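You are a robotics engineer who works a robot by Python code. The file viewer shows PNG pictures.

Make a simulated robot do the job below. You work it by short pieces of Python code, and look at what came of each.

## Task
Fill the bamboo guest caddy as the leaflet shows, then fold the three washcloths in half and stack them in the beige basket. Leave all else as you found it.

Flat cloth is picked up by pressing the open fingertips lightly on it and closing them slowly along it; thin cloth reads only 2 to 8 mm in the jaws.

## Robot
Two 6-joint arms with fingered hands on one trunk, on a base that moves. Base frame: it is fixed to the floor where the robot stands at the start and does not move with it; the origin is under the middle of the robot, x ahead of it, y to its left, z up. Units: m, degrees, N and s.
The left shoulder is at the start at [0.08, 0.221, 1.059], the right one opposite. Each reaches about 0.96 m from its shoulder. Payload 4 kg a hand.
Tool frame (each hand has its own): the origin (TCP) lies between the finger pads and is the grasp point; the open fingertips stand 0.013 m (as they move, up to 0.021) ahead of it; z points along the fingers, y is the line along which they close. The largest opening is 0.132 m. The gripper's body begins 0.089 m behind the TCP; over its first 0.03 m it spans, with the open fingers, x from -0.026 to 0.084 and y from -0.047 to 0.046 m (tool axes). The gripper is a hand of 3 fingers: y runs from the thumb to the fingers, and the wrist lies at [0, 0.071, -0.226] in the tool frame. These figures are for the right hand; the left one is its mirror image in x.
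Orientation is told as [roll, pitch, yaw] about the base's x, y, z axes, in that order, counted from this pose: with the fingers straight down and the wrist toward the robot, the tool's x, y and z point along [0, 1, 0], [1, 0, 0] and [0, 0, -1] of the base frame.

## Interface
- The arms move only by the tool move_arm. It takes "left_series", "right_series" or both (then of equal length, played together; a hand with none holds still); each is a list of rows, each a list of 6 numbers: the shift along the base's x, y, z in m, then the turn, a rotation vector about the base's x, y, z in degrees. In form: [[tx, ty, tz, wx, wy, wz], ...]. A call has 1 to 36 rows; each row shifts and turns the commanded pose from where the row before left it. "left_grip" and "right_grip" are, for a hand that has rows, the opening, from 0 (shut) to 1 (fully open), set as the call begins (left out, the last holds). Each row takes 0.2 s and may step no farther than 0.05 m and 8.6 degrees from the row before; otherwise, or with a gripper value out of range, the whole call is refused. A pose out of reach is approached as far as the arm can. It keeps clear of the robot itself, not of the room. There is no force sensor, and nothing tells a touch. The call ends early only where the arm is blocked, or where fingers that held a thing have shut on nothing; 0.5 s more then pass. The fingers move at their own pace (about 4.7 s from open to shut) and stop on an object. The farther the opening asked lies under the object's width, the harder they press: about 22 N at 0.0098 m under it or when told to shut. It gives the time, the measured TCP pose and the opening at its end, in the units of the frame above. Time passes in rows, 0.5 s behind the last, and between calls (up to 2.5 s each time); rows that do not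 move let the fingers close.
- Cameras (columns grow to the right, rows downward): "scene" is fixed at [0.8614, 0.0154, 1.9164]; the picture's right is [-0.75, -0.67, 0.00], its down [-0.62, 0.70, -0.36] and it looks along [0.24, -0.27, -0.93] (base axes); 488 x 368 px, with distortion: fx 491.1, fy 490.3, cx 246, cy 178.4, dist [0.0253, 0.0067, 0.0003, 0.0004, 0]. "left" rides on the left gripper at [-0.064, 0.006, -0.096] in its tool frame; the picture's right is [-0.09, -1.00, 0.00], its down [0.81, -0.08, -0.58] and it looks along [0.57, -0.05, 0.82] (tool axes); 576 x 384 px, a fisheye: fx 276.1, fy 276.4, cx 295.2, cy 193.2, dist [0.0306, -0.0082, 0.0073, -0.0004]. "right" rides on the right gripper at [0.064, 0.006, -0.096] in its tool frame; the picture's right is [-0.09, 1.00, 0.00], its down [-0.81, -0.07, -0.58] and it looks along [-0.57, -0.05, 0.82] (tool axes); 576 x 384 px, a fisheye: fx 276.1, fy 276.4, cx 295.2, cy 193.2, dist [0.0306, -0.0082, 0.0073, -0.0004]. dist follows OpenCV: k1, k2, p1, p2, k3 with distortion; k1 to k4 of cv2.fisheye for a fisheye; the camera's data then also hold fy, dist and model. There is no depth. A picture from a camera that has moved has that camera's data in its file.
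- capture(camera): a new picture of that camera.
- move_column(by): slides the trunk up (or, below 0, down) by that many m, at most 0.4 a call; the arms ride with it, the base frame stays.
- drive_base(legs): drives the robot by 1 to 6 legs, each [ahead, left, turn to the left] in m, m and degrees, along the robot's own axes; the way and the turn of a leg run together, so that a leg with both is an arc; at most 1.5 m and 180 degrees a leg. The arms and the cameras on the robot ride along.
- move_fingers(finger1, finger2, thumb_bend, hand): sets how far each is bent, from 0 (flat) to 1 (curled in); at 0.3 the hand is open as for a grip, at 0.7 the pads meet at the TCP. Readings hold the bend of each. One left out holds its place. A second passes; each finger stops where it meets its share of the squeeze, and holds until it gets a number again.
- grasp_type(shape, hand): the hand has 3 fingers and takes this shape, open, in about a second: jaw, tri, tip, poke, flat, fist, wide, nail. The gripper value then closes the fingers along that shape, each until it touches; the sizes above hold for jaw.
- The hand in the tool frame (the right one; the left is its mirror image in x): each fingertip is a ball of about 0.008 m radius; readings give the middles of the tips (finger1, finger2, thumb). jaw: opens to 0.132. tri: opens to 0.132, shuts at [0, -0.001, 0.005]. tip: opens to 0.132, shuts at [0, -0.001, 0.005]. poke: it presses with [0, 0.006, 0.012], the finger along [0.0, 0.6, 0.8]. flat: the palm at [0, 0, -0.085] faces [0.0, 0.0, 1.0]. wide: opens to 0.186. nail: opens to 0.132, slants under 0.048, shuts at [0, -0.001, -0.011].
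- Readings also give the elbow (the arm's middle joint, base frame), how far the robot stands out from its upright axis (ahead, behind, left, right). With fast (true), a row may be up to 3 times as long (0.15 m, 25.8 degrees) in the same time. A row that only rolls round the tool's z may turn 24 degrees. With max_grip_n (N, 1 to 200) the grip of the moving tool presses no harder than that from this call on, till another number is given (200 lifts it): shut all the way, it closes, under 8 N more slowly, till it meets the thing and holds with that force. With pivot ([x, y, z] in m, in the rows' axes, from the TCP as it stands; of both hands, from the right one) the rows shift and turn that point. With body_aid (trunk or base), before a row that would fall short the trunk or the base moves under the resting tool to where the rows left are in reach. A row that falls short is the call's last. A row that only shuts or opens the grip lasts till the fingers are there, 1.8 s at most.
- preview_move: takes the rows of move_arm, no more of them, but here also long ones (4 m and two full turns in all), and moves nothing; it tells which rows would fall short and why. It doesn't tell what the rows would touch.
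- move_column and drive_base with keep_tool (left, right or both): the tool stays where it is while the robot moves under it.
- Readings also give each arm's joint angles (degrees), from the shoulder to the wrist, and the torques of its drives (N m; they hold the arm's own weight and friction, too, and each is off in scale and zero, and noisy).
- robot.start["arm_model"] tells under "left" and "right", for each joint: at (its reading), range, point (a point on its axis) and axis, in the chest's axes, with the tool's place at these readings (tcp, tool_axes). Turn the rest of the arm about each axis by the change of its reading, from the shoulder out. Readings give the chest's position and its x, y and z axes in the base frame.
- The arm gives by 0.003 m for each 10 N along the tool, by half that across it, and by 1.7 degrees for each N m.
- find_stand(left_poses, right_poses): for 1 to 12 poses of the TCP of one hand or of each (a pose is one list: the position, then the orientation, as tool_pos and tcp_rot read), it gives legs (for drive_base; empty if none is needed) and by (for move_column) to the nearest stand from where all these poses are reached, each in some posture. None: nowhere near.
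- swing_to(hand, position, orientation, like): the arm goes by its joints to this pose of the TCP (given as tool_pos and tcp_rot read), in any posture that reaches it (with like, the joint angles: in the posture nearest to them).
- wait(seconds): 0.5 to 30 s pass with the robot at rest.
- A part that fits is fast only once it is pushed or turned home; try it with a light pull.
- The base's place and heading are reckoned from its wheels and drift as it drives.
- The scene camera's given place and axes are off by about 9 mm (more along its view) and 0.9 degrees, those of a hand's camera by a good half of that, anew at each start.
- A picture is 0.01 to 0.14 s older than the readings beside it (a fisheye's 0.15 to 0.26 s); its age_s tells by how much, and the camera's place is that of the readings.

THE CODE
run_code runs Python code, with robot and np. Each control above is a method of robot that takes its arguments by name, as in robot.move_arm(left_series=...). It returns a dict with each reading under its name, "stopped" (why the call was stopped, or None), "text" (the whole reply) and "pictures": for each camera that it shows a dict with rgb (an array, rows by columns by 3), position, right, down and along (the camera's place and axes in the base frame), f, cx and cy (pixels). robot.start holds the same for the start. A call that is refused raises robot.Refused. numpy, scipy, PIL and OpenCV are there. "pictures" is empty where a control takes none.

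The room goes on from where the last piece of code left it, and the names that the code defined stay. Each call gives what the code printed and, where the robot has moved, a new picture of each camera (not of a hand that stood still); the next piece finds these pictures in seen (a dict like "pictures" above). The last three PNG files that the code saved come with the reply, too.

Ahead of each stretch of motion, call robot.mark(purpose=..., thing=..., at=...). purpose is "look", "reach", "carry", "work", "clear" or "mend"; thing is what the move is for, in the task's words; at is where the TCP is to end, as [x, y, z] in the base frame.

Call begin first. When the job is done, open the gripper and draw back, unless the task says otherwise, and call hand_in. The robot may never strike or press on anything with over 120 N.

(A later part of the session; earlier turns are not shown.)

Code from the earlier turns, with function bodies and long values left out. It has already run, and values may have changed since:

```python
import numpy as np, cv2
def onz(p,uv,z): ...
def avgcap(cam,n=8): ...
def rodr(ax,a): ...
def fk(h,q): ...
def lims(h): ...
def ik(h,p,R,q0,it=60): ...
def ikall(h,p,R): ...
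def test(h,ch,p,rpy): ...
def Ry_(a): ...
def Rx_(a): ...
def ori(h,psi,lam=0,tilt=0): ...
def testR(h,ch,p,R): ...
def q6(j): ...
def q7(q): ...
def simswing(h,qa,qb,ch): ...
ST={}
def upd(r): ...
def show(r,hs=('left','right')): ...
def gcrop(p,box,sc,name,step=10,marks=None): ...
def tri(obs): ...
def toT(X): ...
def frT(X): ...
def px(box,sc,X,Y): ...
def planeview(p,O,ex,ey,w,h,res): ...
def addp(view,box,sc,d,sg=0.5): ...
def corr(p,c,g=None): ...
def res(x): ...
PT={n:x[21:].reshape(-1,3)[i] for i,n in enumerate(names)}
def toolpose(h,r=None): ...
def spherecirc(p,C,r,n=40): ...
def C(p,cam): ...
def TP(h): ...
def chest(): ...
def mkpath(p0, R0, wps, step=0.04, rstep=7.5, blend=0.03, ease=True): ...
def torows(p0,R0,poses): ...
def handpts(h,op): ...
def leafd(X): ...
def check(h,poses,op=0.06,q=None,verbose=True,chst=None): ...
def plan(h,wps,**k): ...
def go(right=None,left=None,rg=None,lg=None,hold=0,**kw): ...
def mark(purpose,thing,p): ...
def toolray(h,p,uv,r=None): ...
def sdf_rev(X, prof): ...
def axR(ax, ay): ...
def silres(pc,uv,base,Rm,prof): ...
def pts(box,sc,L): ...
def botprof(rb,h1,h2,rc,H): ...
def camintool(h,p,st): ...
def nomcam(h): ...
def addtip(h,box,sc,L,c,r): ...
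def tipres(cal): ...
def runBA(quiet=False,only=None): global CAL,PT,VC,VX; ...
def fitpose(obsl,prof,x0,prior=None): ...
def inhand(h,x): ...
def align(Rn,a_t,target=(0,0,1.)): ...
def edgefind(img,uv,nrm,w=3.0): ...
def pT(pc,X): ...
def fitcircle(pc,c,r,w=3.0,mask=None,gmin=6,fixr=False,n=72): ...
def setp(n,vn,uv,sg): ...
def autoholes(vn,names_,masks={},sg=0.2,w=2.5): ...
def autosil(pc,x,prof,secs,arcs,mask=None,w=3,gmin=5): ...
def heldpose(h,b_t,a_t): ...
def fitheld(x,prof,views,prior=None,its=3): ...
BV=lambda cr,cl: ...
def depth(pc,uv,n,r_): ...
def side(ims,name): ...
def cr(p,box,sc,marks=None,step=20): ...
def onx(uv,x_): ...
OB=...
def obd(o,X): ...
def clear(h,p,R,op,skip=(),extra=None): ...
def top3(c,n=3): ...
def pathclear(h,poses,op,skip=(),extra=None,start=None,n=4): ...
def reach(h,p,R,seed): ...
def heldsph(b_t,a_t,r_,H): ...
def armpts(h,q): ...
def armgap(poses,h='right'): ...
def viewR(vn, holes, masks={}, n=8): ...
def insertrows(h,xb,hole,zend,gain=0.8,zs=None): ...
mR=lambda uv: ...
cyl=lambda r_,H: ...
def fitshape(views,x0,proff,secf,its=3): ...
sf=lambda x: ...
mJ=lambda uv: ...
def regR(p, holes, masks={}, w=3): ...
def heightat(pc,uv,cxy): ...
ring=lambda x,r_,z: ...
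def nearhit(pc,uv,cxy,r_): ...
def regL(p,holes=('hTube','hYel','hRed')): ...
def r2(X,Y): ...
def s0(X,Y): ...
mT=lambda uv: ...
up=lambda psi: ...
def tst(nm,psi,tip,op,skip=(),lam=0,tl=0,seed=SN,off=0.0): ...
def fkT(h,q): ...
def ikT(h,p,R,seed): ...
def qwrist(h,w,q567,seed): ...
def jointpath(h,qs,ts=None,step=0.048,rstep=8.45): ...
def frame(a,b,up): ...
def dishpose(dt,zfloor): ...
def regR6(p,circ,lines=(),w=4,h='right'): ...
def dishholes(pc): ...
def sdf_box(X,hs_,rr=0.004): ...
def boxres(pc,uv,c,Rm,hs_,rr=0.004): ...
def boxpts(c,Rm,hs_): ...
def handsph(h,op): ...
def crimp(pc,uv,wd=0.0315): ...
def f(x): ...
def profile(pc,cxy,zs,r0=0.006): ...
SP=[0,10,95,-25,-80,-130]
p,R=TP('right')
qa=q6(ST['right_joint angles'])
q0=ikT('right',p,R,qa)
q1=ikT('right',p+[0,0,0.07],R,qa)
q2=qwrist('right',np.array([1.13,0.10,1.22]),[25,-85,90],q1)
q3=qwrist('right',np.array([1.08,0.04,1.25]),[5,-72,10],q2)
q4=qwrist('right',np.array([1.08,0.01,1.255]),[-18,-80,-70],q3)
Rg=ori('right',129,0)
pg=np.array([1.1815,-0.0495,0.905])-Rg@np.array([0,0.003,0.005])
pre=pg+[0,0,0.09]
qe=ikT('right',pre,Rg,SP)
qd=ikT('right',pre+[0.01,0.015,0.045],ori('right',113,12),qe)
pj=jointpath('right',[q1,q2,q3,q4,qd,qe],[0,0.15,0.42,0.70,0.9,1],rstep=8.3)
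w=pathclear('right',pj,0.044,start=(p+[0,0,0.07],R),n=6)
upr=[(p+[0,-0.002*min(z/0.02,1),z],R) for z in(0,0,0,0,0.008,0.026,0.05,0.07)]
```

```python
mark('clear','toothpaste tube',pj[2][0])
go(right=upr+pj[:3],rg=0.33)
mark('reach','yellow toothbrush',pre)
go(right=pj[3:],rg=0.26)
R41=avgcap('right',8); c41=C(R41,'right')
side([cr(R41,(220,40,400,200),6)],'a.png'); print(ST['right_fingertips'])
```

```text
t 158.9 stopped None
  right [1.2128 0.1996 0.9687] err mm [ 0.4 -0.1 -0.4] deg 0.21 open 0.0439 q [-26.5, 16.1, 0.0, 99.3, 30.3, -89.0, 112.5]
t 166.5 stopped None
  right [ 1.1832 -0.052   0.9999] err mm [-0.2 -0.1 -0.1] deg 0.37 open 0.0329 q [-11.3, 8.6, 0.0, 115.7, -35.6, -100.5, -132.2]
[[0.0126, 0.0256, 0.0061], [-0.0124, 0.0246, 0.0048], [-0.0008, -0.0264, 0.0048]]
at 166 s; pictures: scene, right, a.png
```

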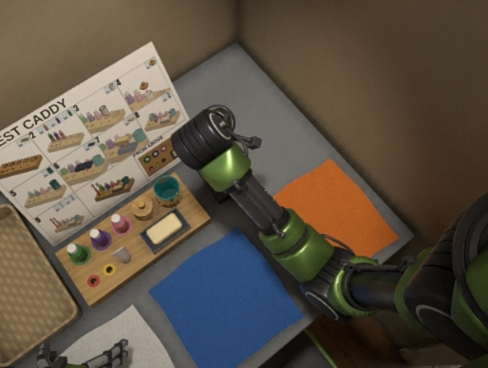

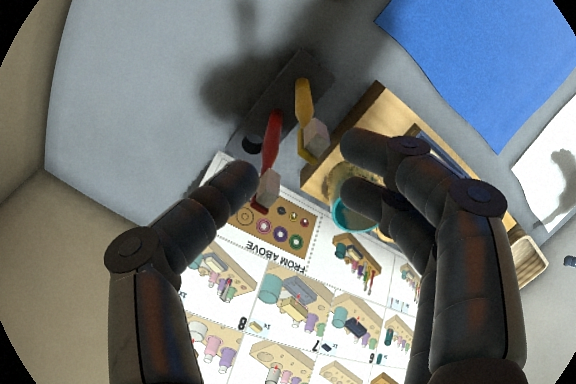

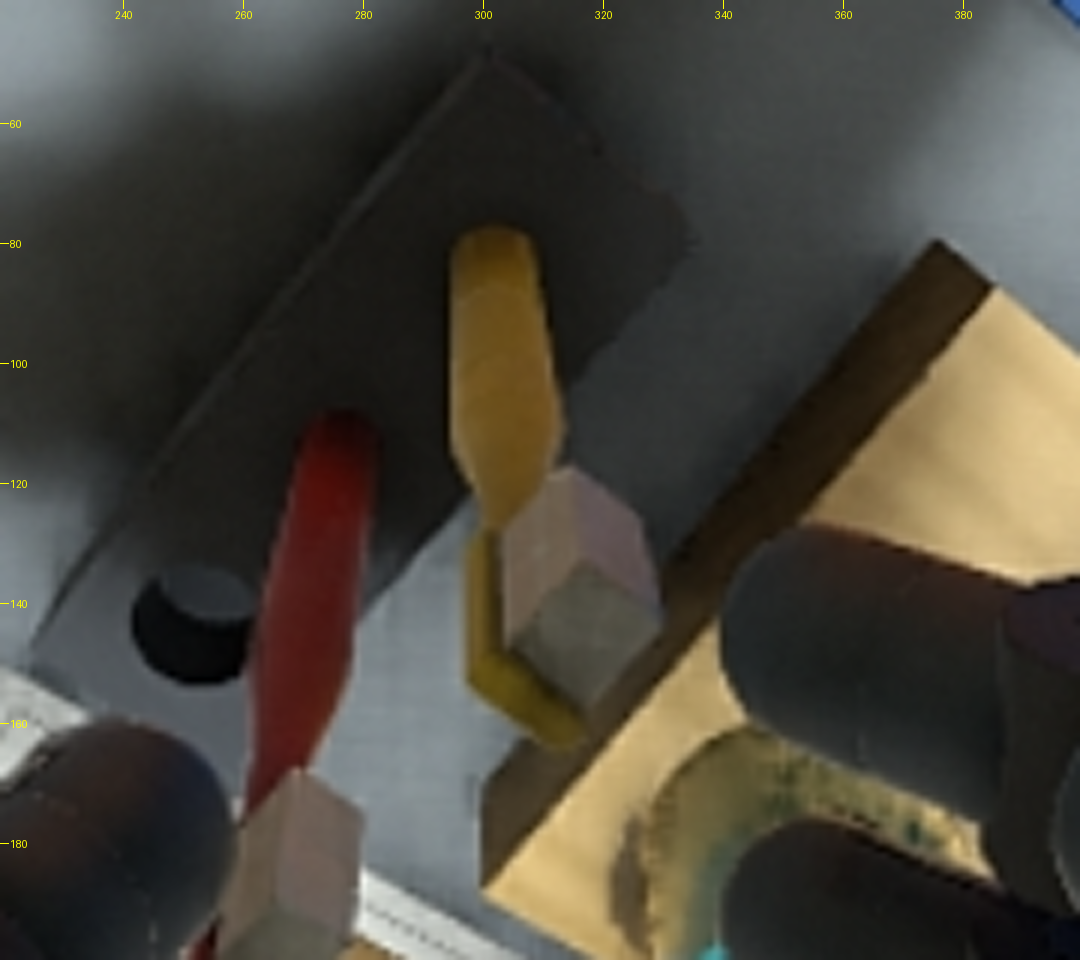

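```python
p,R=TP('right')
for n,uv,z in(('foot',(495,262),0.831),('wide',(508,435),0.914),('plate',(526,700),0.981),('bristle',(662,618),0.979),('bristle2',(583,562),0.979),('redfoot',(340,447),0.831),('redwide',(303,665),0.914)):
    X=toT(onz(c41,px((220,40),6,*uv),z))[0]; print(n,X.round(4),(R.T@(X-p)).round(4))
```

```text
foot [ 1.1791 -0.05    0.831 ] [0.0011 0.0047 0.1689]
wide [ 1.1805 -0.0492  0.914 ] [-0.0001  0.0041  0.0859]
plate [ 1.18  -0.05   0.981] [0.0012 0.0036 0.0189]
bristle [ 1.1689 -0.0448  0.979 ] [0.0065 0.0146 0.0209]
bristle2 [ 1.1686 -0.0527  0.979 ] [0.0116 0.0087 0.0209]
redfoot [ 1.2195 -0.0533  0.831 ] [-0.0282 -0.0234  0.1688]
redwide [ 1.2186 -0.053   0.914 ] [-0.0273 -0.0229  0.0858]
at 166 s; pictures: none, as the robot has not moved
```

```python
pg=np.array([1.1798,-0.0497,0.905])-Rg@np.array([0,0.003,0.005])
mark('reach','yellow toothbrush',pg)
go(right=plan('right',[(pg+[0,0,0.078],Rg),(pg,Rg)],step=0.024))
go(right=[],rg=0.0,hold=1,max_grip_n=8); print(ST['right_fingertips'])
R42=avgcap('right',8); c42=C(R42,'right')
side([cr(R42,(230,80,400,384),3)],'a.png')
```

```text
t 168.0 stopped None
  right [ 1.1821 -0.0516  0.9097] err mm [ 0.4  0.4 -0.3] deg 0.22 open 0.0329 q [-11.2, 3.4, 0.0, 106.1, -34.5, -88.1, -123.5]
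t 169.9 stopped None
  right [ 1.1819 -0.0516  0.9096]  open 0.0009 q [-11.2, 3.4, 0.0, 106.1, -34.5, -88.1, -123.5]
[[0.0123, 0.0071, 0.0051], [-0.0115, 0.0122, 0.0053], [0.0, -0.0081, 0.0039]]
at 170 s; pictures: scene, right, a.png
```

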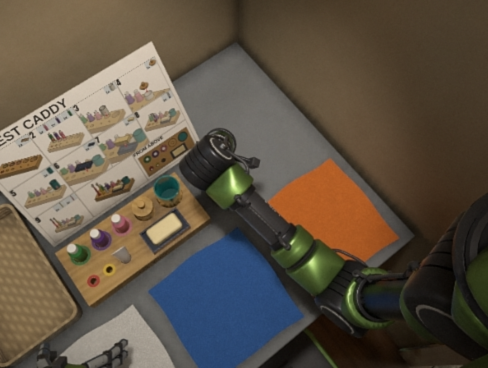

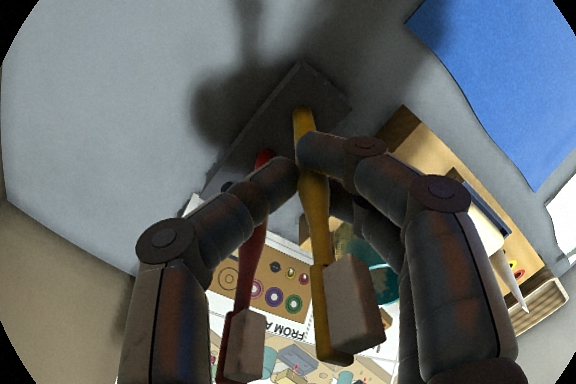

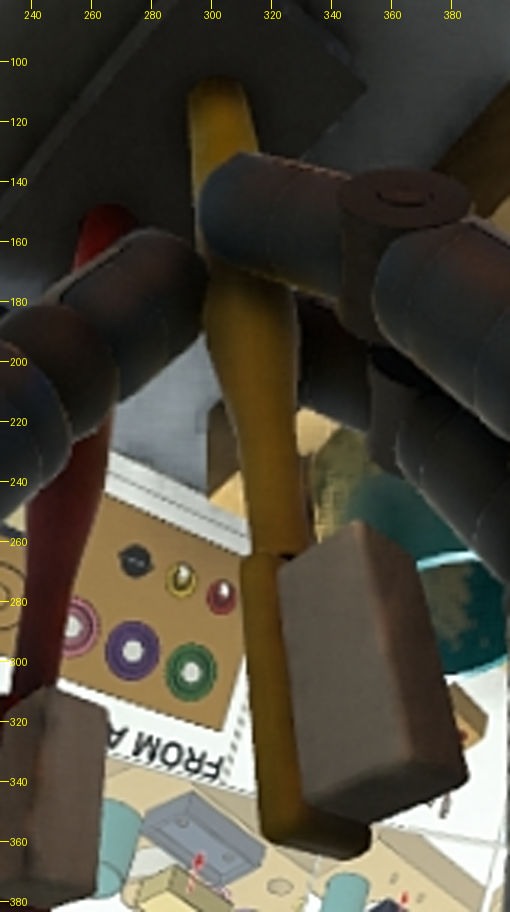

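```python
p,R=TP('right')
foot=toT(onz(c42,px((230,80),3,216,103),0.831))[0]; top=toT(onz(c42,px((230,80),3,316,842),0.981))[0]; wide=toT(onz(c42,px((230,80),3,252,318),0.914))[0]
print(foot,wide,top); a=(top-foot)/np.linalg.norm(top-foot); print(np.degrees(a[:2]))
a_t=R.T@a; b_t=R.T@(foot-a*0.0265-p); print(b_t,a_t)
Ru=align(R,a_t); pu=np.r_[foot[:2],0.8045]-Ru@b_t; print(pu-p)
OB.pop('ybrush')
Rh=align(ori('right',140,0),a_t); ph=PT['hYel']+[0,0,0.014]-Rh@b_t
first=[(pu+[0,0,0.003],Ru),(pu+[0,0,0.012],Ru)]
pr=first+mkpath(first[-1][0],Ru,[(pu+[0,0,0.055],Ru),((1.135,0.05,0.99),ori('right',134,0)),((1.13,0.245,0.985),Rh),(ph+[0,0,0.022],Rh),(ph,Rh)],step=0.04,blend=0.025)
hs=np.array([np.r_[b_t+a_t*z,0.007] for z in np.linspace(0.006,0.17,12)])
check('right',pr,0.004); w=pathclear('right',pr[4:],0.004,(),hs,start=pr[3],n=6); pathclear('right',pr[:5],0.004); g=armgap(pr)
assert min(w.values())>0.002 and g>0.02
mark('carry','yellow toothbrush',ph-[0,0,0.044])
go(right=pr); print(ST['right_fingertips'])
R43=avgcap('right',8); L43=avgcap('left',8)
side([cr(R43,(230,50,400,384),3),cr(L43,(240,170,320,310),7)],'a.png')
```

```text
[ 1.1797 -0.0507  0.831 ] [ 1.1785 -0.0478  0.914 ] [ 1.1815 -0.0431  0.981 ]
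[0.6642 2.8708]
[0.0025 0.0012 0.1051] [-0.0441  0.0315 -0.9985]
[-0.0009 -0.0039 -0.0001]
right 15 rows {'err': 0.0, 'marg': 7.0, 'wallR': 0.194, 'wallL': 0.187, 'leaf': 0.137, 'dq': 6.752, 'elbz': 1.058, 'mj': (10, 4)} q [ -44.   24.   86.  -38. -100. -106.] elb [0.88 0.06 1.1 ] wr [1.12 0.29 1.19]
  clear {'rbrush': 9.7, 'caddy': 14.1, 'tubeA': 17.9, 'soap': 18.0, 'tubeB': 18.7, 'tubeC': 23.4}
  clear {'rbrush': 9.7, 'holder': 64.2, 'tum': 71.1, 'caddy': 77.1}
  gap to other arm 0.107
t 173.9 stopped None
  right [1.1782 0.2549 0.9585] err mm [-0.   0.3  0.7] deg 0.24 open 0.0009 q [-44.0, 23.7, 0.0, 86.9, -38.3, -100.5, -105.7]
[[0.0114, 0.0058, 0.0043], [-0.0115, 0.0122, 0.0053], [0.0, -0.0081, 0.0039]]
at 174 s; pictures: scene, right, a.png
```

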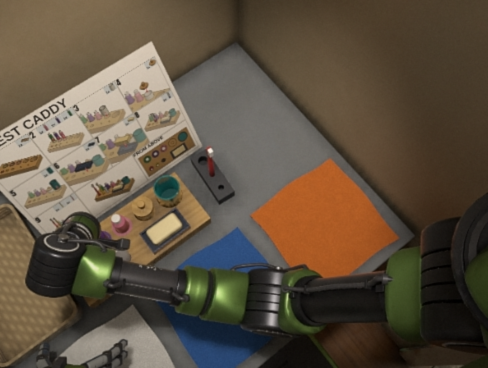

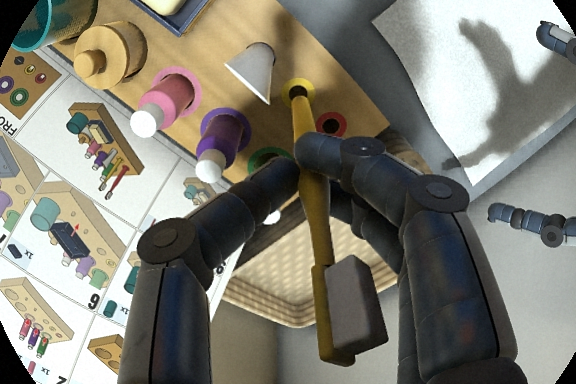

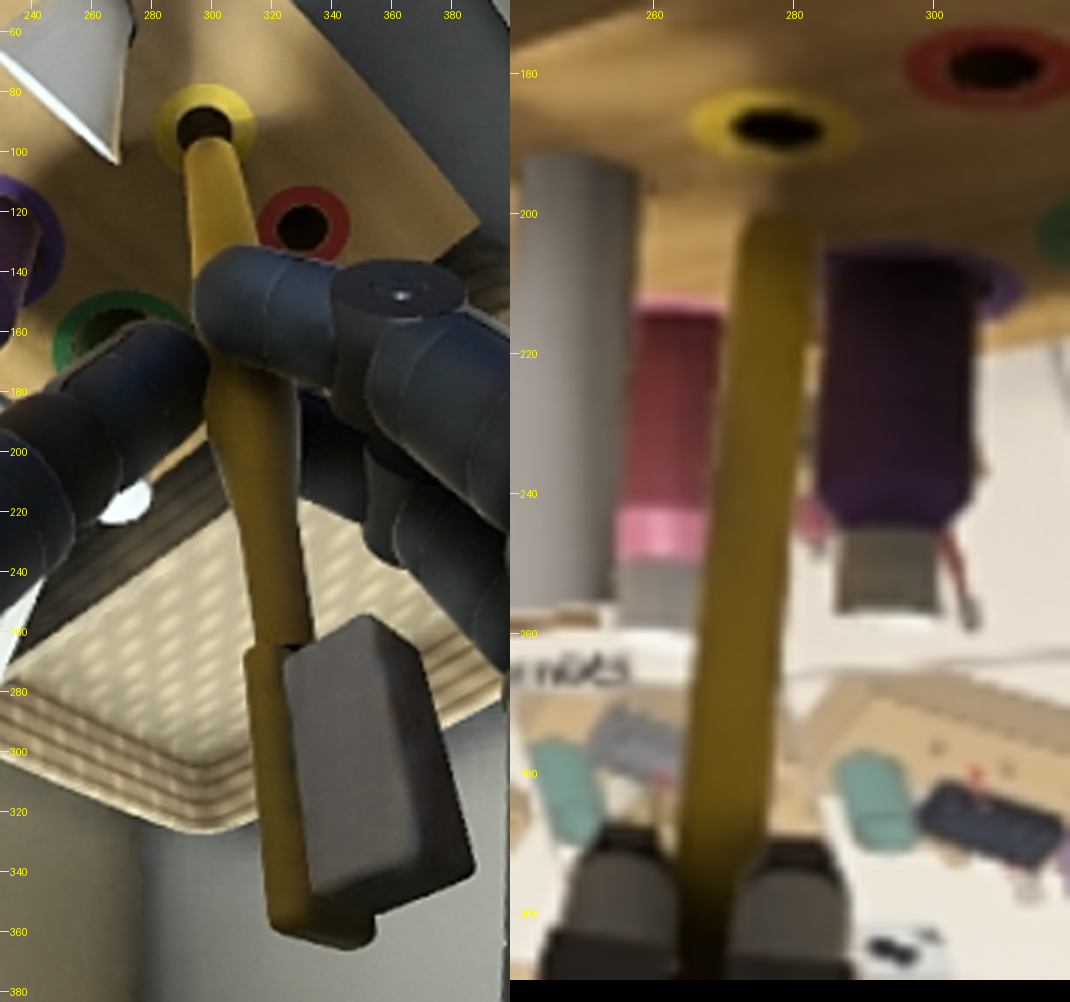

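```python
c43=regR6(R43,[('hYel',0.0134,lambda uv:uv[:,1]<101),('hYel',0.0072,lambda uv:uv[:,1]<95),('hRed',0.0134,lambda uv:uv[:,1]<131),('hRed',0.0072,None),('hPink',0.0224,lambda uv:(uv[:,1]<95)&(uv[:,0]>165))],w=3); l43=regL(L43)
BR=[(0,0),(0.0052,0),(0.006,0.001),(0.006,0.11),(0.003,0.147),(0,0.147)]
x0=heldpose('right',b_t,a_t); print(x0)
mB=lambda uv:(uv[:,1]<129)|((uv[:,1]>186)&(uv[:,0]<310))
BRV=lambda cr_,cl_:[(cr_,[(0.006,0.004,0.108,22)],[(0.0052,0)],mB),(cl_,[(0.006,0.004,0.085,18)],[(0.0052,0)],None)]
xb,ob=fitheld(x0,BR,BRV(c43,l43))
print('offset mm',((xb[:3]-PT['hYel'])*1000).round(1),'tilt deg',np.degrees(xb[3:]).round(1))
side([cr(R43,(270,70,340,210),6,ob[0][1]),cr(L43,(250,180,305,295),8,ob[1][1])],'a.png')
```

```text
reg [-0.0004  0.0002  0.0001 -0.0698 -0.0331  0.1457] cam shift mm [ 0.5 -0.1  0. ] rms 0.27
  L shift [-0.8   0.45] 3
[ 1.1761  0.2598  0.8535 -0.0006 -0.0033]
pose [ 1.1763  0.2604  0.8553 -0.0059 -0.0152] sd [0.0001 0.0002 0.0001 0.0025 0.0028] res 0.41 1.14
pose [ 1.1764  0.2606  0.8554 -0.0063 -0.0195] sd [0.0001 0.0001 0.0002 0.0024 0.0027] res 0.43 1.58
pose [ 1.1763  0.2604  0.8554 -0.0043 -0.017 ] sd [0.0001 0.0002 0.0002 0.0025 0.0028] res 0.42 1.21
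offset mm [ 0.2  1.4 16.6] tilt deg [-0.2 -1. ]
at 174 s; pictures: a.png
```

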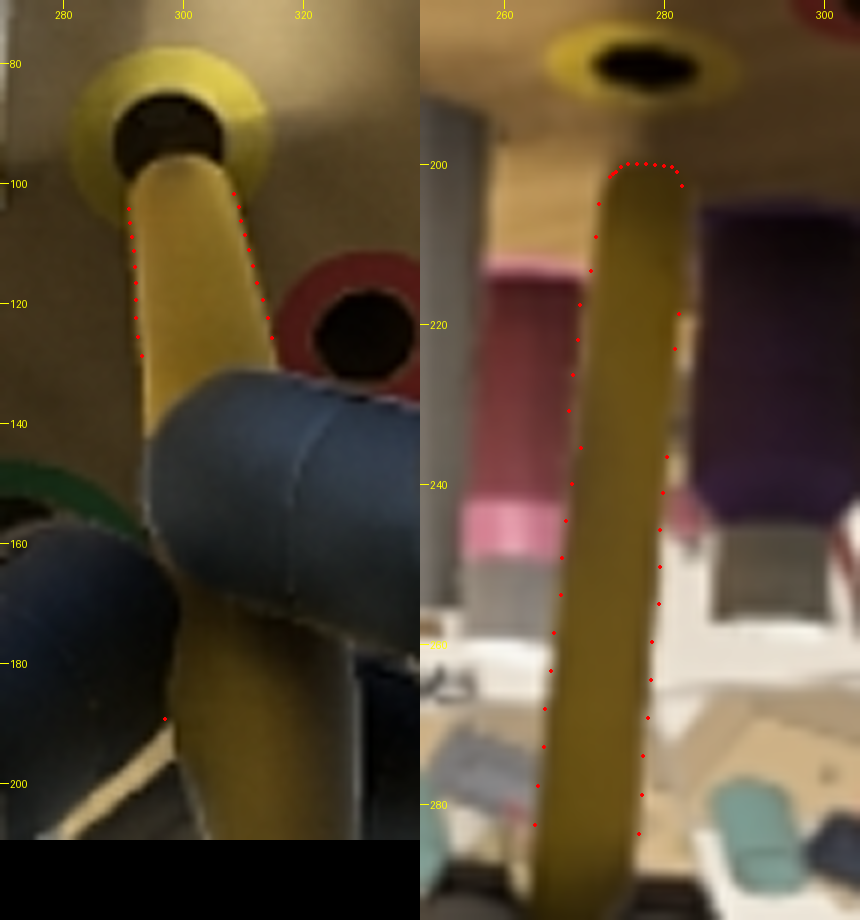

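```python
ex_=pts((270,70),6,[(135,178),(158,158),(190,154),(220,168),(167,715),(358,690),(356,650)])
xb=fitpose([(c43,np.vstack([ob[0][1],ex_])),ob[1]],BR,xb)
print('offset mm',((xb[:3]-PT['hYel'])*1000).round(1),'tilt deg',np.degrees(xb[3:]).round(1))
print('head by right cam',pT(c43,xb[:3]+axR(*xb[3:])[:,2]*0.176),px((230,50),3,322,930))
```

```text
pose [ 1.1765  0.2604  0.8554 -0.0118 -0.0149] sd [0.0001 0.0001 0.0002 0.0022 0.0025] res 0.47 2.25
offset mm [ 0.4  1.4 16.6] tilt deg [-0.7 -0.9]
head by right cam [[338.0032 361.1458]] (336.8333333333333, 359.5)
at 174 s; pictures: none, as the robot has not moved
```

```python
pi_=insertrows('right',xb,PT['hYel'],0.8088,0.8,zs=[0.08,0.19,0.31,0.45,0.65,0.86,1.0]); pathclear('right',pi_,0.004); pathclear('right',pi_[-1:],0.034,start=pi_[-1])
mark('carry','yellow toothbrush',pi_[-1][0])
go(right=pi_)
R44=avgcap('right',6); L44=avgcap('left',4); print(ST['right_fingertips'])
side([cr(R44,(230,50,400,384),3,np.vstack([ex_,px((230,50),3,322,930)])),cr(L44,(240,170,320,310),7)],'a.png')
```

```text
clear {'tubeA': 7.9, 'tubeB': 11.8, 'purple': 25.1, 'tubeC': 33.5}
  clear {'tubeA': 12.5, 'tubeB': 13.0, 'purple': 18.6, 'tubeC': 32.3}
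t 176.0 stopped None
  right [1.1782 0.2541 0.9124] err mm [-0.5 -0.7  0.4] deg 0.23 open 0.0004 q [-44.0, 23.0, 0.0, 80.3, -37.9, -95.5, -101.8]
[[0.0114, 0.0058, 0.0043], [-0.0115, 0.0122, 0.0053], [0.0, -0.0081, 0.0039]]
at 176 s; pictures: scene, right, a.png
```

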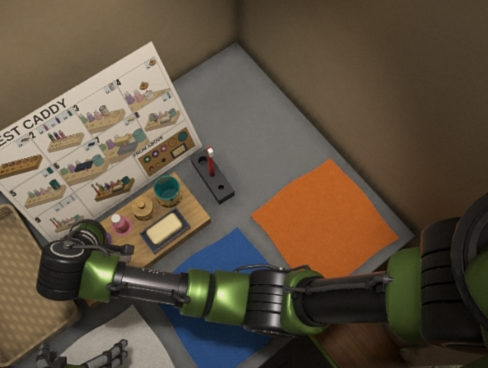

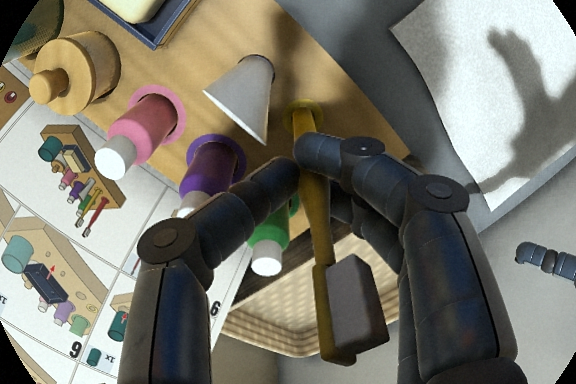

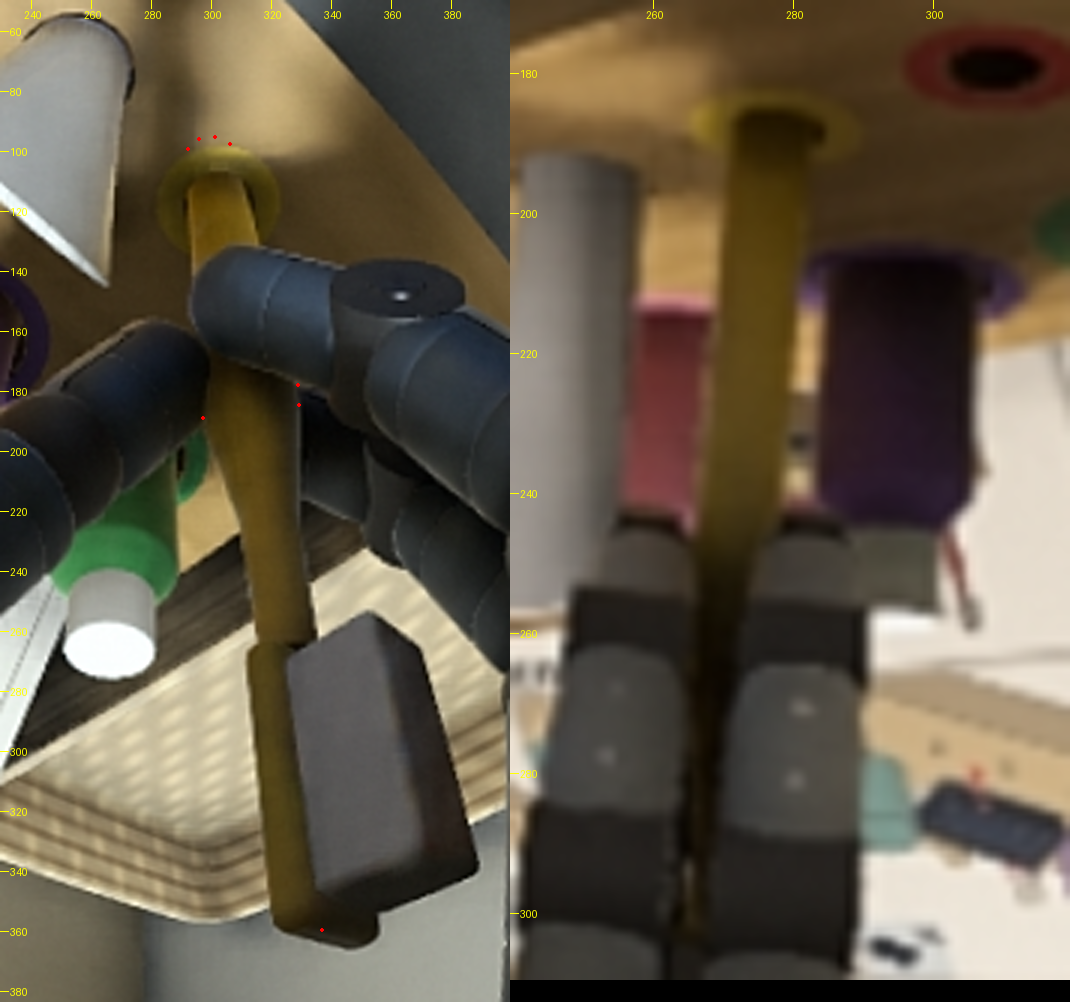

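```python
p,R=TP('right'); print(top3(clear('right',p,R,0.05)))
mark('clear','yellow toothbrush',p+[0,0,0.09])
go(right=[],rg=0.38,hold=1)
R45=avgcap('right',6); L45=avgcap('left',4); print(ST['right_fingertips']); c45=C(R45,'right')
side([cr(R45,(200,80,440,384),3),cr(L45,(230,170,330,384),4)],'a.png')
```

```text
{'purple': 14.9, 'tubeB': 17.1, 'tubeA': 17.5}
t 176.9 stopped None
  right [1.1782 0.2541 0.9124]  open 0.0507 q [-44.0, 23.0, 0.0, 80.3, -37.9, -95.6, -101.8]
[[0.0116, 0.0327, 0.0053], [-0.0122, 0.0325, 0.0046], [-0.0005, -0.0339, 0.0044]]
at 177 s; pictures: scene, right, a.png
```

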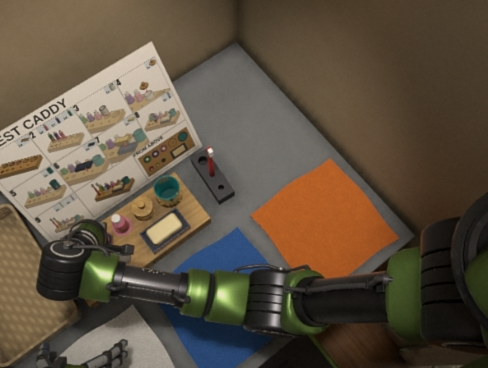

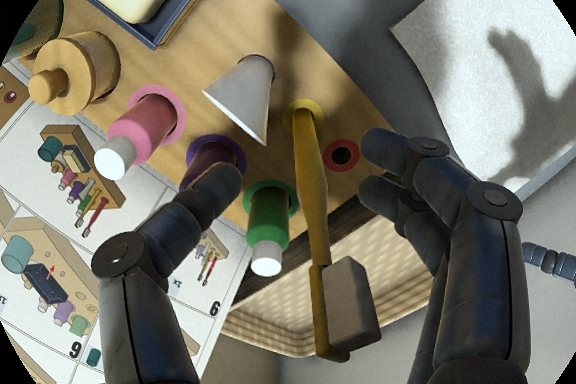

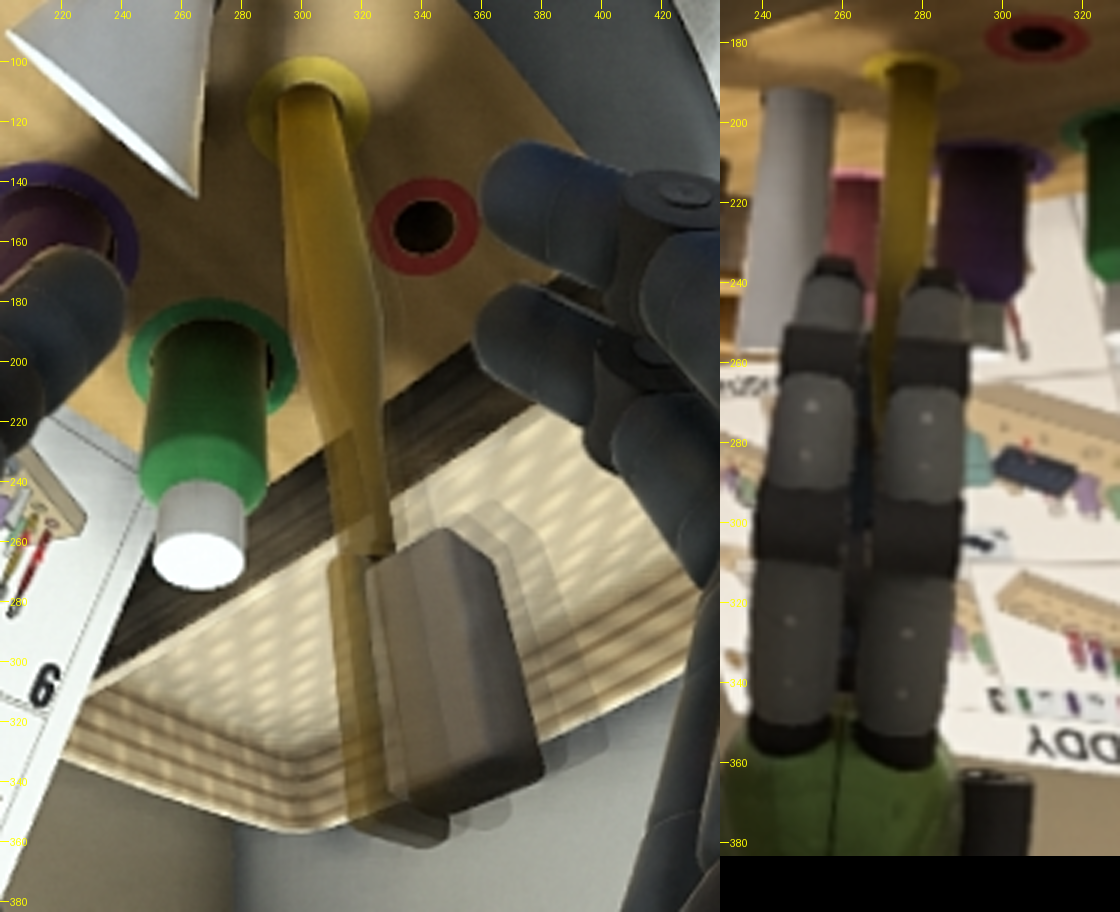

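```python
OB['yb2']=('cyl',1.174,0.259,0.009,0.986)
Rg=ori('right',132,0); pg=np.array([1.2190,-0.0534,0.905])-Rg@np.array([0,0.0045,0.005]); pre=pg+[0,0,0.09]
p,R=TP('right'); ysh=R[:,1]*0.003
pr=plan('right',[(p+ysh+[0,0,0.108],R),((1.215,0.0,1.025),Rg),(pre+[0,0,0.015],Rg),(pre,Rg)],step=0.04,blend=0.012)
check('right',pr,0.05); w=pathclear('right',pr,0.05); assert min(w.values())>0.003
mark('reach','red toothbrush',pre)
go(right=pr)
R46=avgcap('right',8); c46=C(R46,'right'); L46=avgcap('left',6)
side([cr(R46,(220,40,400,200),5),cr(L46,(230,170,330,384),4)],'a.png'); print(ST['right_fingertips'])
```

```text
right 13 rows {'err': 0.0, 'marg': 6.844, 'wallR': 0.197, 'wallL': 0.184, 'leaf': 0.13, 'dq': 5.005, 'elbz': 1.075, 'mj': (4, 4)} q [  -9.   13.  109.  -33.  -97. -134.] elb [ 0.87 -0.05  1.07] wr [ 1.17 -0.    1.23]
  clear {'yb2': 7.2, 'purple': 16.1, 'tubeA': 17.3, 'rbrush': 18.5}
t 180.7 stopped None
  right [ 1.2219 -0.0576  0.9999] err mm [-0.2 -0.9 -0.1] deg 0.22 open 0.0507 q [-9.2, 13.2, 0.0, 109.6, -32.8, -96.8, -134.8]
[[0.0116, 0.0327, 0.0053], [-0.0122, 0.0325, 0.0046], [-0.0005, -0.0339, 0.0044]]
at 181 s; pictures: scene, right, a.png
```

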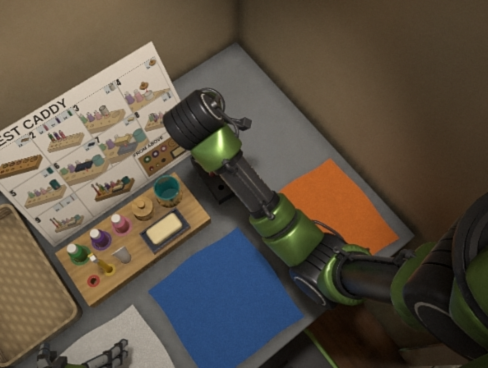

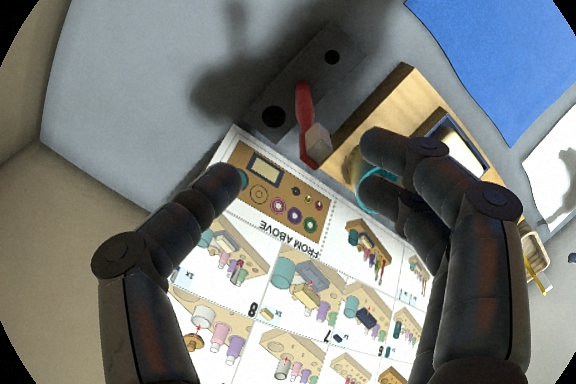

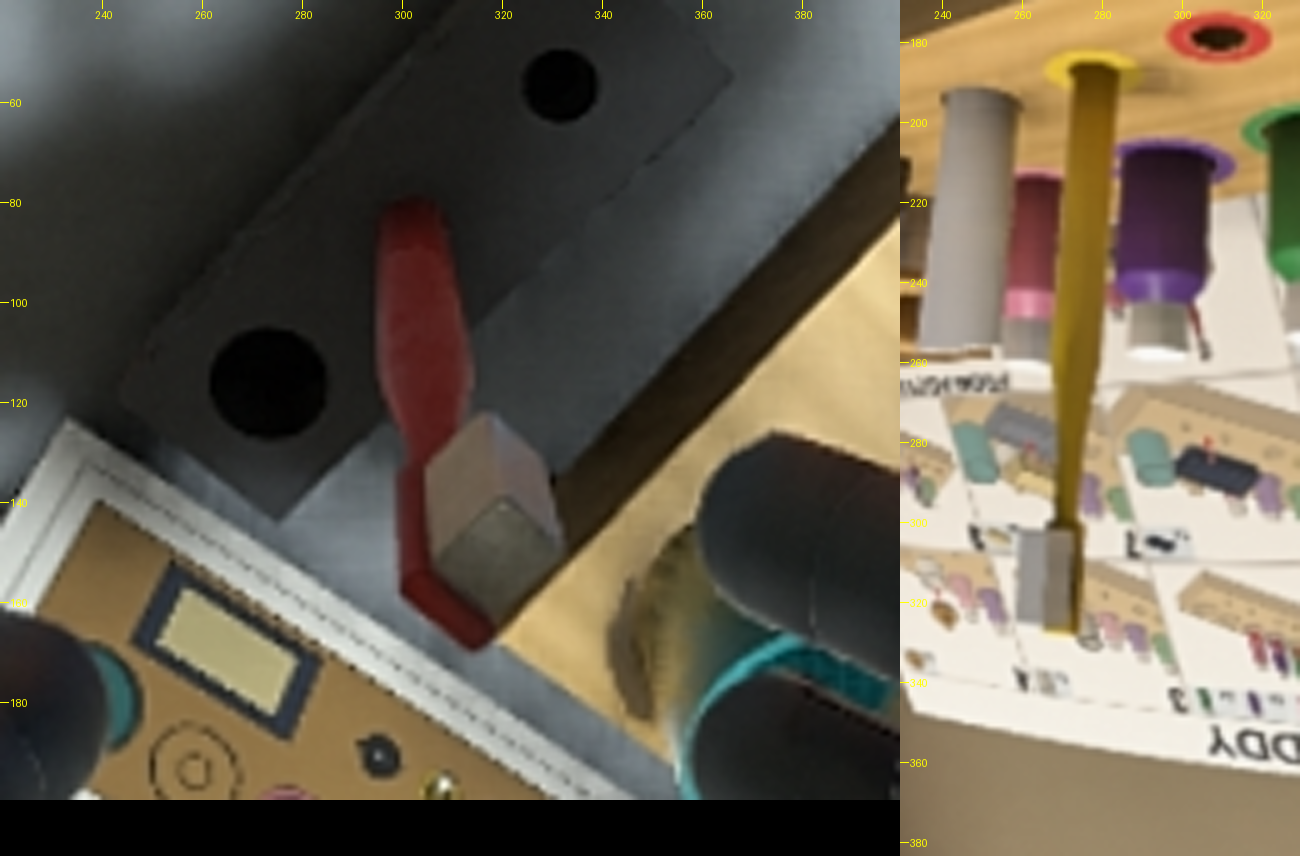

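```python
wide=toT(onz(c46,px((220,40),5,425,372),0.914))[0]; foot=toT(onz(c46,px((220,40),5,411,228),0.831))[0]; print(wide,foot)
pg=np.r_[wide[:2]+[-0.0006,-0.0005],0.905]-Rg@np.array([0,0.005,0.005]); print(pg, top3(clear('right',pg,Rg,0.05,('rbrush',))))
mark('reach','red toothbrush',pg)
go(right=plan('right',[(pg+[0,0,0.078],Rg),(pg,Rg)],step=0.03),rg=0.27)
go(right=[],rg=0.0,hold=1,max_grip_n=8); print(ST['right_fingertips'])
R47=avgcap('right',8); c47=C(R47,'right')
side([cr(R47,(230,80,400,384),3)],'a.png')
```

```text
[ 1.2199 -0.0534  0.914 ] [ 1.2193 -0.0538  0.831 ]
[ 1.2227 -0.0576  0.91  ] {'tum': 51.6, 'holder': 64.1, 'caddy': 70.1}
t 182.2 stopped None
  right [ 1.2235 -0.057   0.9098] err mm [ 0.8  0.6 -0.2] deg 0.33 open 0.0355 q [-9.2, 9.1, 0.0, 99.2, -32.9, -85.0, -126.5]
t 184.2 stopped None
  right [ 1.2229 -0.0572  0.9093]  open 0.0011 q [-9.2, 8.9, 0.0, 99.2, -32.9, -84.9, -126.5]
[[0.0122, 0.0094, 0.0046], [-0.0119, 0.0117, 0.0061], [0.0005, -0.0084, 0.0043]]
at 184 s; pictures: scene, right, a.png
```

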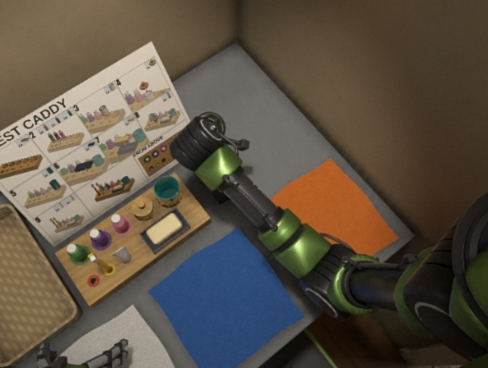

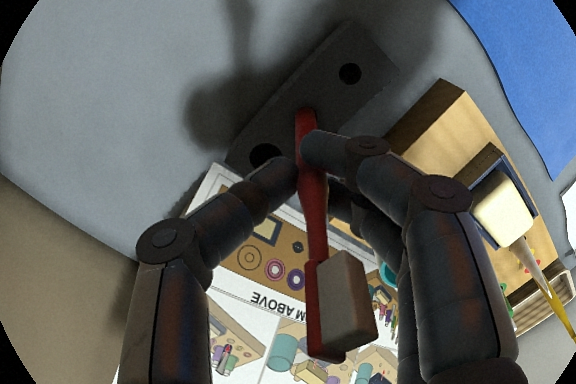

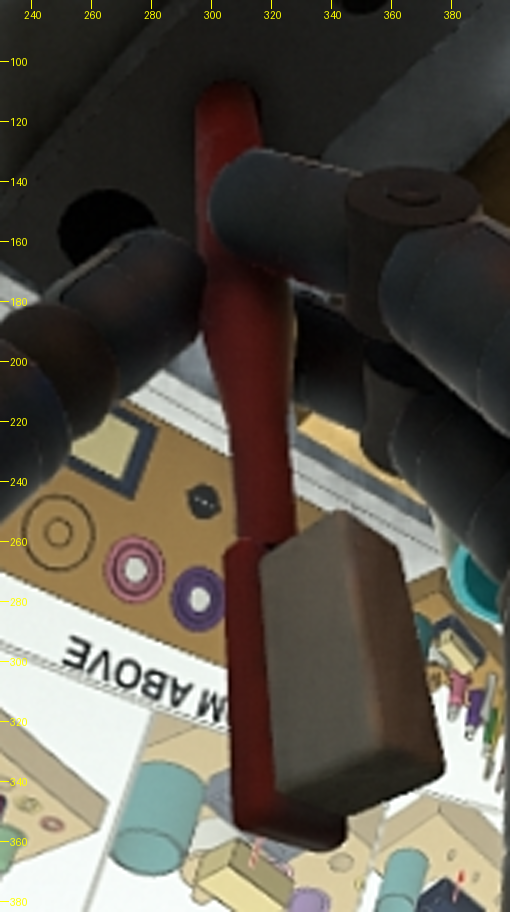

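```python
p,R=TP('right')
foot=toT(onz(c47,px((230,80),3,228,108),0.831))[0]; top=toT(onz(c47,px((230,80),3,291,830),0.981))[0]
print(foot,top); a=(top-foot)/np.linalg.norm(top-foot); print(np.degrees(a[:2]))
a_t=R.T@a; b_t=R.T@(foot-a*0.025-p); print(b_t,a_t)
Ru=align(R,a_t); pu=np.r_[foot[:2],0.806]-Ru@b_t; print(pu-p)
OB.pop('rbrush')
Rh=align(ori('right',142,0),a_t); ph=PT['hRed']+[0,0,0.014]-Rh@b_t
first=[(pu+[0,0,0.003],Ru),(pu+[0,0,0.012],Ru)]
pr=first+mkpath(first[-1][0],Ru,[(pu+[0,0,0.055],Ru),((1.125,0.07,0.995),ori('right',138,0)),((1.12,0.295,0.99),Rh),(ph+[0,0.002,0.025],Rh),(ph,Rh)],step=0.04,blend=0.022)
hs=np.array([np.r_[b_t+a_t*z,0.007] for z in np.linspace(0.006,0.17,12)])
check('right',pr,0.004); w=pathclear('right',pr[4:],0.004,(),hs,start=pr[3],n=6); pathclear('right',pr[:5],0.004); g=armgap(pr)
assert min(w.values())>0.004 and g>0.02
mark('carry','red toothbrush',ph-[0,0,0.044])
go(right=pr); print(ST['right_fingertips'])
R48=avgcap('right',8); L48=avgcap('left',8)
side([cr(R48,(230,50,400,384),3),cr(L48,(270,160,350,300),7)],'a.png')
```

```text
[ 1.2195 -0.0537  0.831 ] [ 1.2207 -0.0529  0.981 ]
[0.4646 0.287 ]
[0.0004 0.0048 0.1033] [-0.0094  0.0001 -1.    ]
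[-0.0006 -0.0004  0.    ]
right 17 rows {'err': 0.0, 'marg': 5.704, 'wallR': 0.196, 'wallL': 0.136, 'leaf': 0.102, 'dq': 7.047, 'elbz': 1.061, 'mj': (11, 4)} q [ -48.   30.   77.  -40.  -99. -104.] elb [0.89 0.09 1.12] wr [1.12 0.34 1.18]
  clear {'yb2': 4.7, 'caddy': 14.1, 'holder': 26.1, 'soap': 26.5, 'dish': 29.9, 'basket': 38.9}
  clear {'tum': 59.4, 'holder': 64.0, 'caddy': 79.9, 'table': 96.5}
  gap to other arm 0.066
t 188.4 stopped None
  right [1.18   0.296  0.9562] err mm [0.1 0.5 0.1] deg 0.37 open 0.0008 q [-47.9, 29.1, 0.0, 77.6, -40.7, -99.3, -103.7]
[[0.0123, 0.0066, 0.0045], [-0.0125, 0.0105, 0.0049], [0.0005, -0.0084, 0.0043]]
at 188 s; pictures: scene, right, a.png
```

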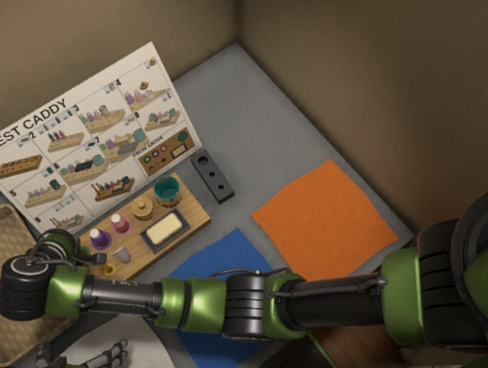

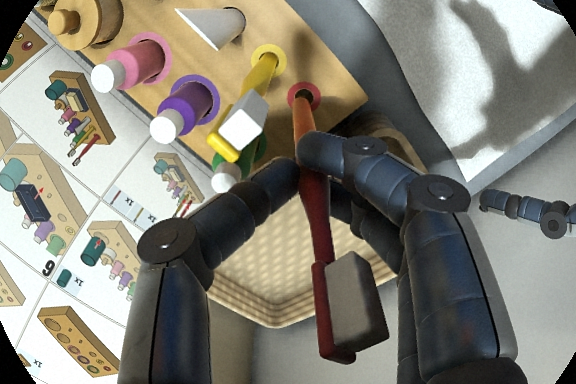

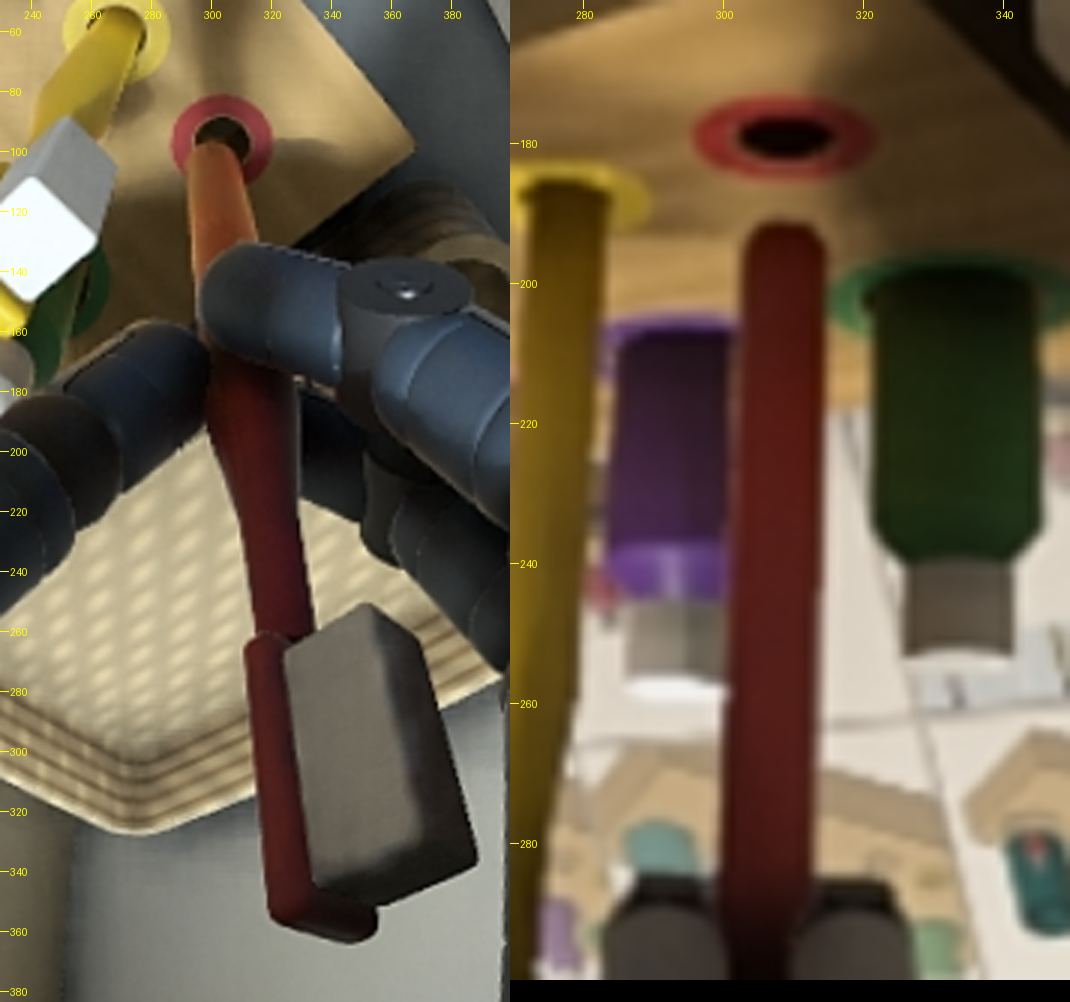

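```python
c48=regR6(R48,[('hRed',0.0134,lambda uv:uv[:,1]<104),('hRed',0.0072,lambda uv:uv[:,1]<96),('hYel',0.0134,lambda uv:(uv[:,1]<60)|(uv[:,0]>277)),('hPur',0.0224,lambda uv:(uv[:,0]>200))],w=3)
l48=dict(VC['L3']); l48['rgb']=L48['rgb']; c,rr,q,e=fitcircle(l48,PT['hRed'],0.0134,fixr=True,w=2); d=(pT(l48,c)-pT(l48,PT['hRed']))[0]; print(d,e); l48['cx']+=d[0]; l48['cy']+=d[1]
x0=heldpose('right',b_t+[0,-0.003,0],a_t+[0,0.035,0]); print(x0)
xb,ob=fitheld(x0,BR,BRV(c48,l48))
ex2=pts((230,50),3,[(191,152),(200,143),(215,140),(232,147),(207,412),(300,410),(299,385)])
xb=fitpose([(c48,np.vstack([ob[0][1],ex2])),ob[1]],BR,xb)
print('offset mm',((xb[:3]-PT['hRed'])*1000).round(1),'tilt deg',np.degrees(xb[3:]).round(1))
print('head by right cam',pT(c48,xb[:3]+axR(*xb[3:])[:,2]*0.176),px((230,50),3,323,920))
side([cr(R48,(270,70,340,210),6,np.vstack([ob[0][1],ex2])),cr(L48,(280,170,335,290),8,ob[1][1])],'a.png')
```

```text
reg [ 0.0002  0.0001  0.     -0.0122  0.0257  0.0608] cam shift mm [-0.1  0.2  0. ] rms 0.19
[-0.7556  0.4916] 0.19343889836756573
[ 1.1794  0.2973  0.8529 -0.0325  0.0239]
pose [ 1.1788  0.2975  0.8533 -0.0208  0.0191] sd [0.0001 0.0001 0.0001 0.0023 0.0023] res 0.45 2.92
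pose [ 1.1788  0.2976  0.8534 -0.0209  0.0179] sd [0.0001 0.0001 0.0001 0.0023 0.0023] res 0.41 1.29
pose [ 1.1788  0.2976  0.8534 -0.0208  0.0179] sd [0.0001 0.0001 0.0001 0.0023 0.0022] res 0.42 1.25
pose [ 1.1789  0.2974  0.8532 -0.0277  0.024 ] sd [0.0001 0.0001 0.0001 0.0018 0.002 ] res 0.46 2.26
offset mm [ 2.4 -1.5 14.4] tilt deg [-1.6  1.4]
head by right cam [[338.9056 360.9561]] (337.1666666666667, 356.1666666666667)
at 188 s; pictures: a.png
```

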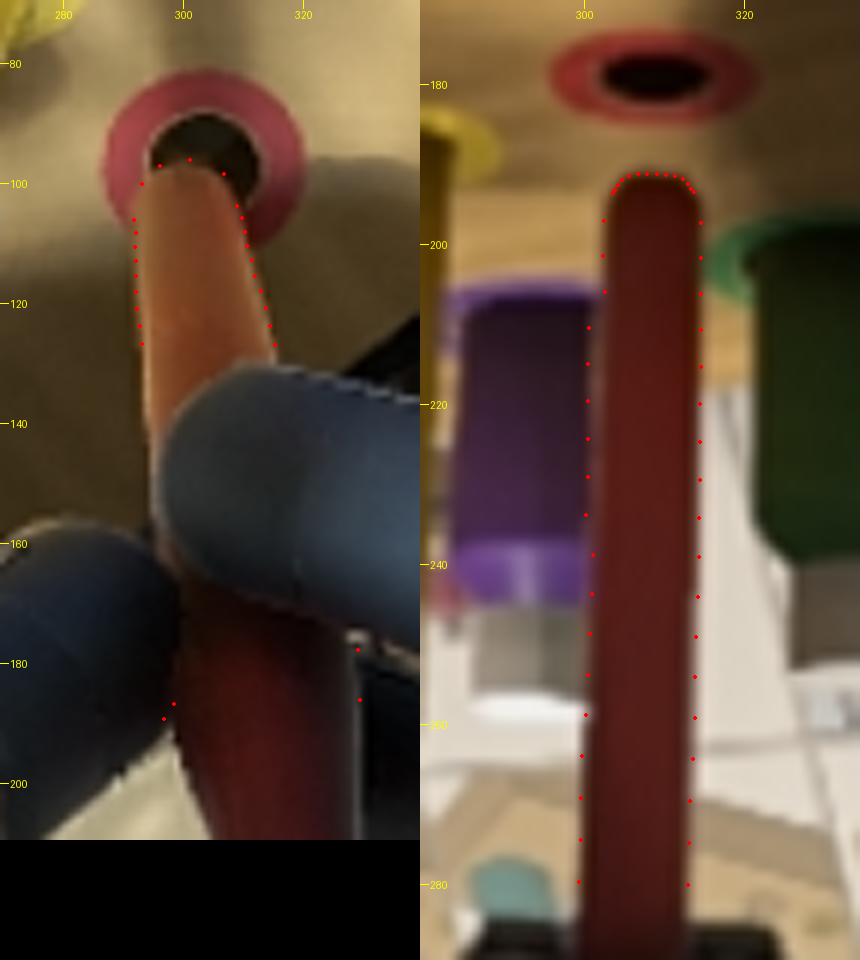

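```python
pi_=insertrows('right',xb,PT['hRed'],0.8088,0.9,zs=[0.04,0.11,0.2,0.31,0.45,0.65,0.86,1.0]); pathclear('right',pi_,0.004); pathclear('right',pi_[-1:],0.05,start=pi_[-1])
mark('carry','red toothbrush',pi_[-1][0])
go(right=pi_)
R49=avgcap('right',6); L49=avgcap('left',4); print(ST['right_fingertips'])
side([cr(R49,(230,50,400,384),3,np.vstack([ex2,px((230,50),3,323,920)])),cr(L49,(270,160,350,300),7)],'a.png')
```

```text
clear {'yb2': 13.7, 'green': 25.0, 'purple': 36.6, 'tubeA': 41.7}
  clear {'yb2': 14.1, 'green': 15.9, 'purple': 24.2, 'tubeA': 40.9}
t 190.6 stopped None
  right [1.1798 0.2954 0.9118] err mm [-0.3  0.1  0.2] deg 0.30 open 0.0009 q [-47.0, 28.4, 0.0, 71.7, -38.1, -94.3, -100.0]
[[0.0123, 0.0066, 0.0045], [-0.0125, 0.0105, 0.0049], [0.0005, -0.0084, 0.0043]]
at 191 s; pictures: scene, right, a.png
```

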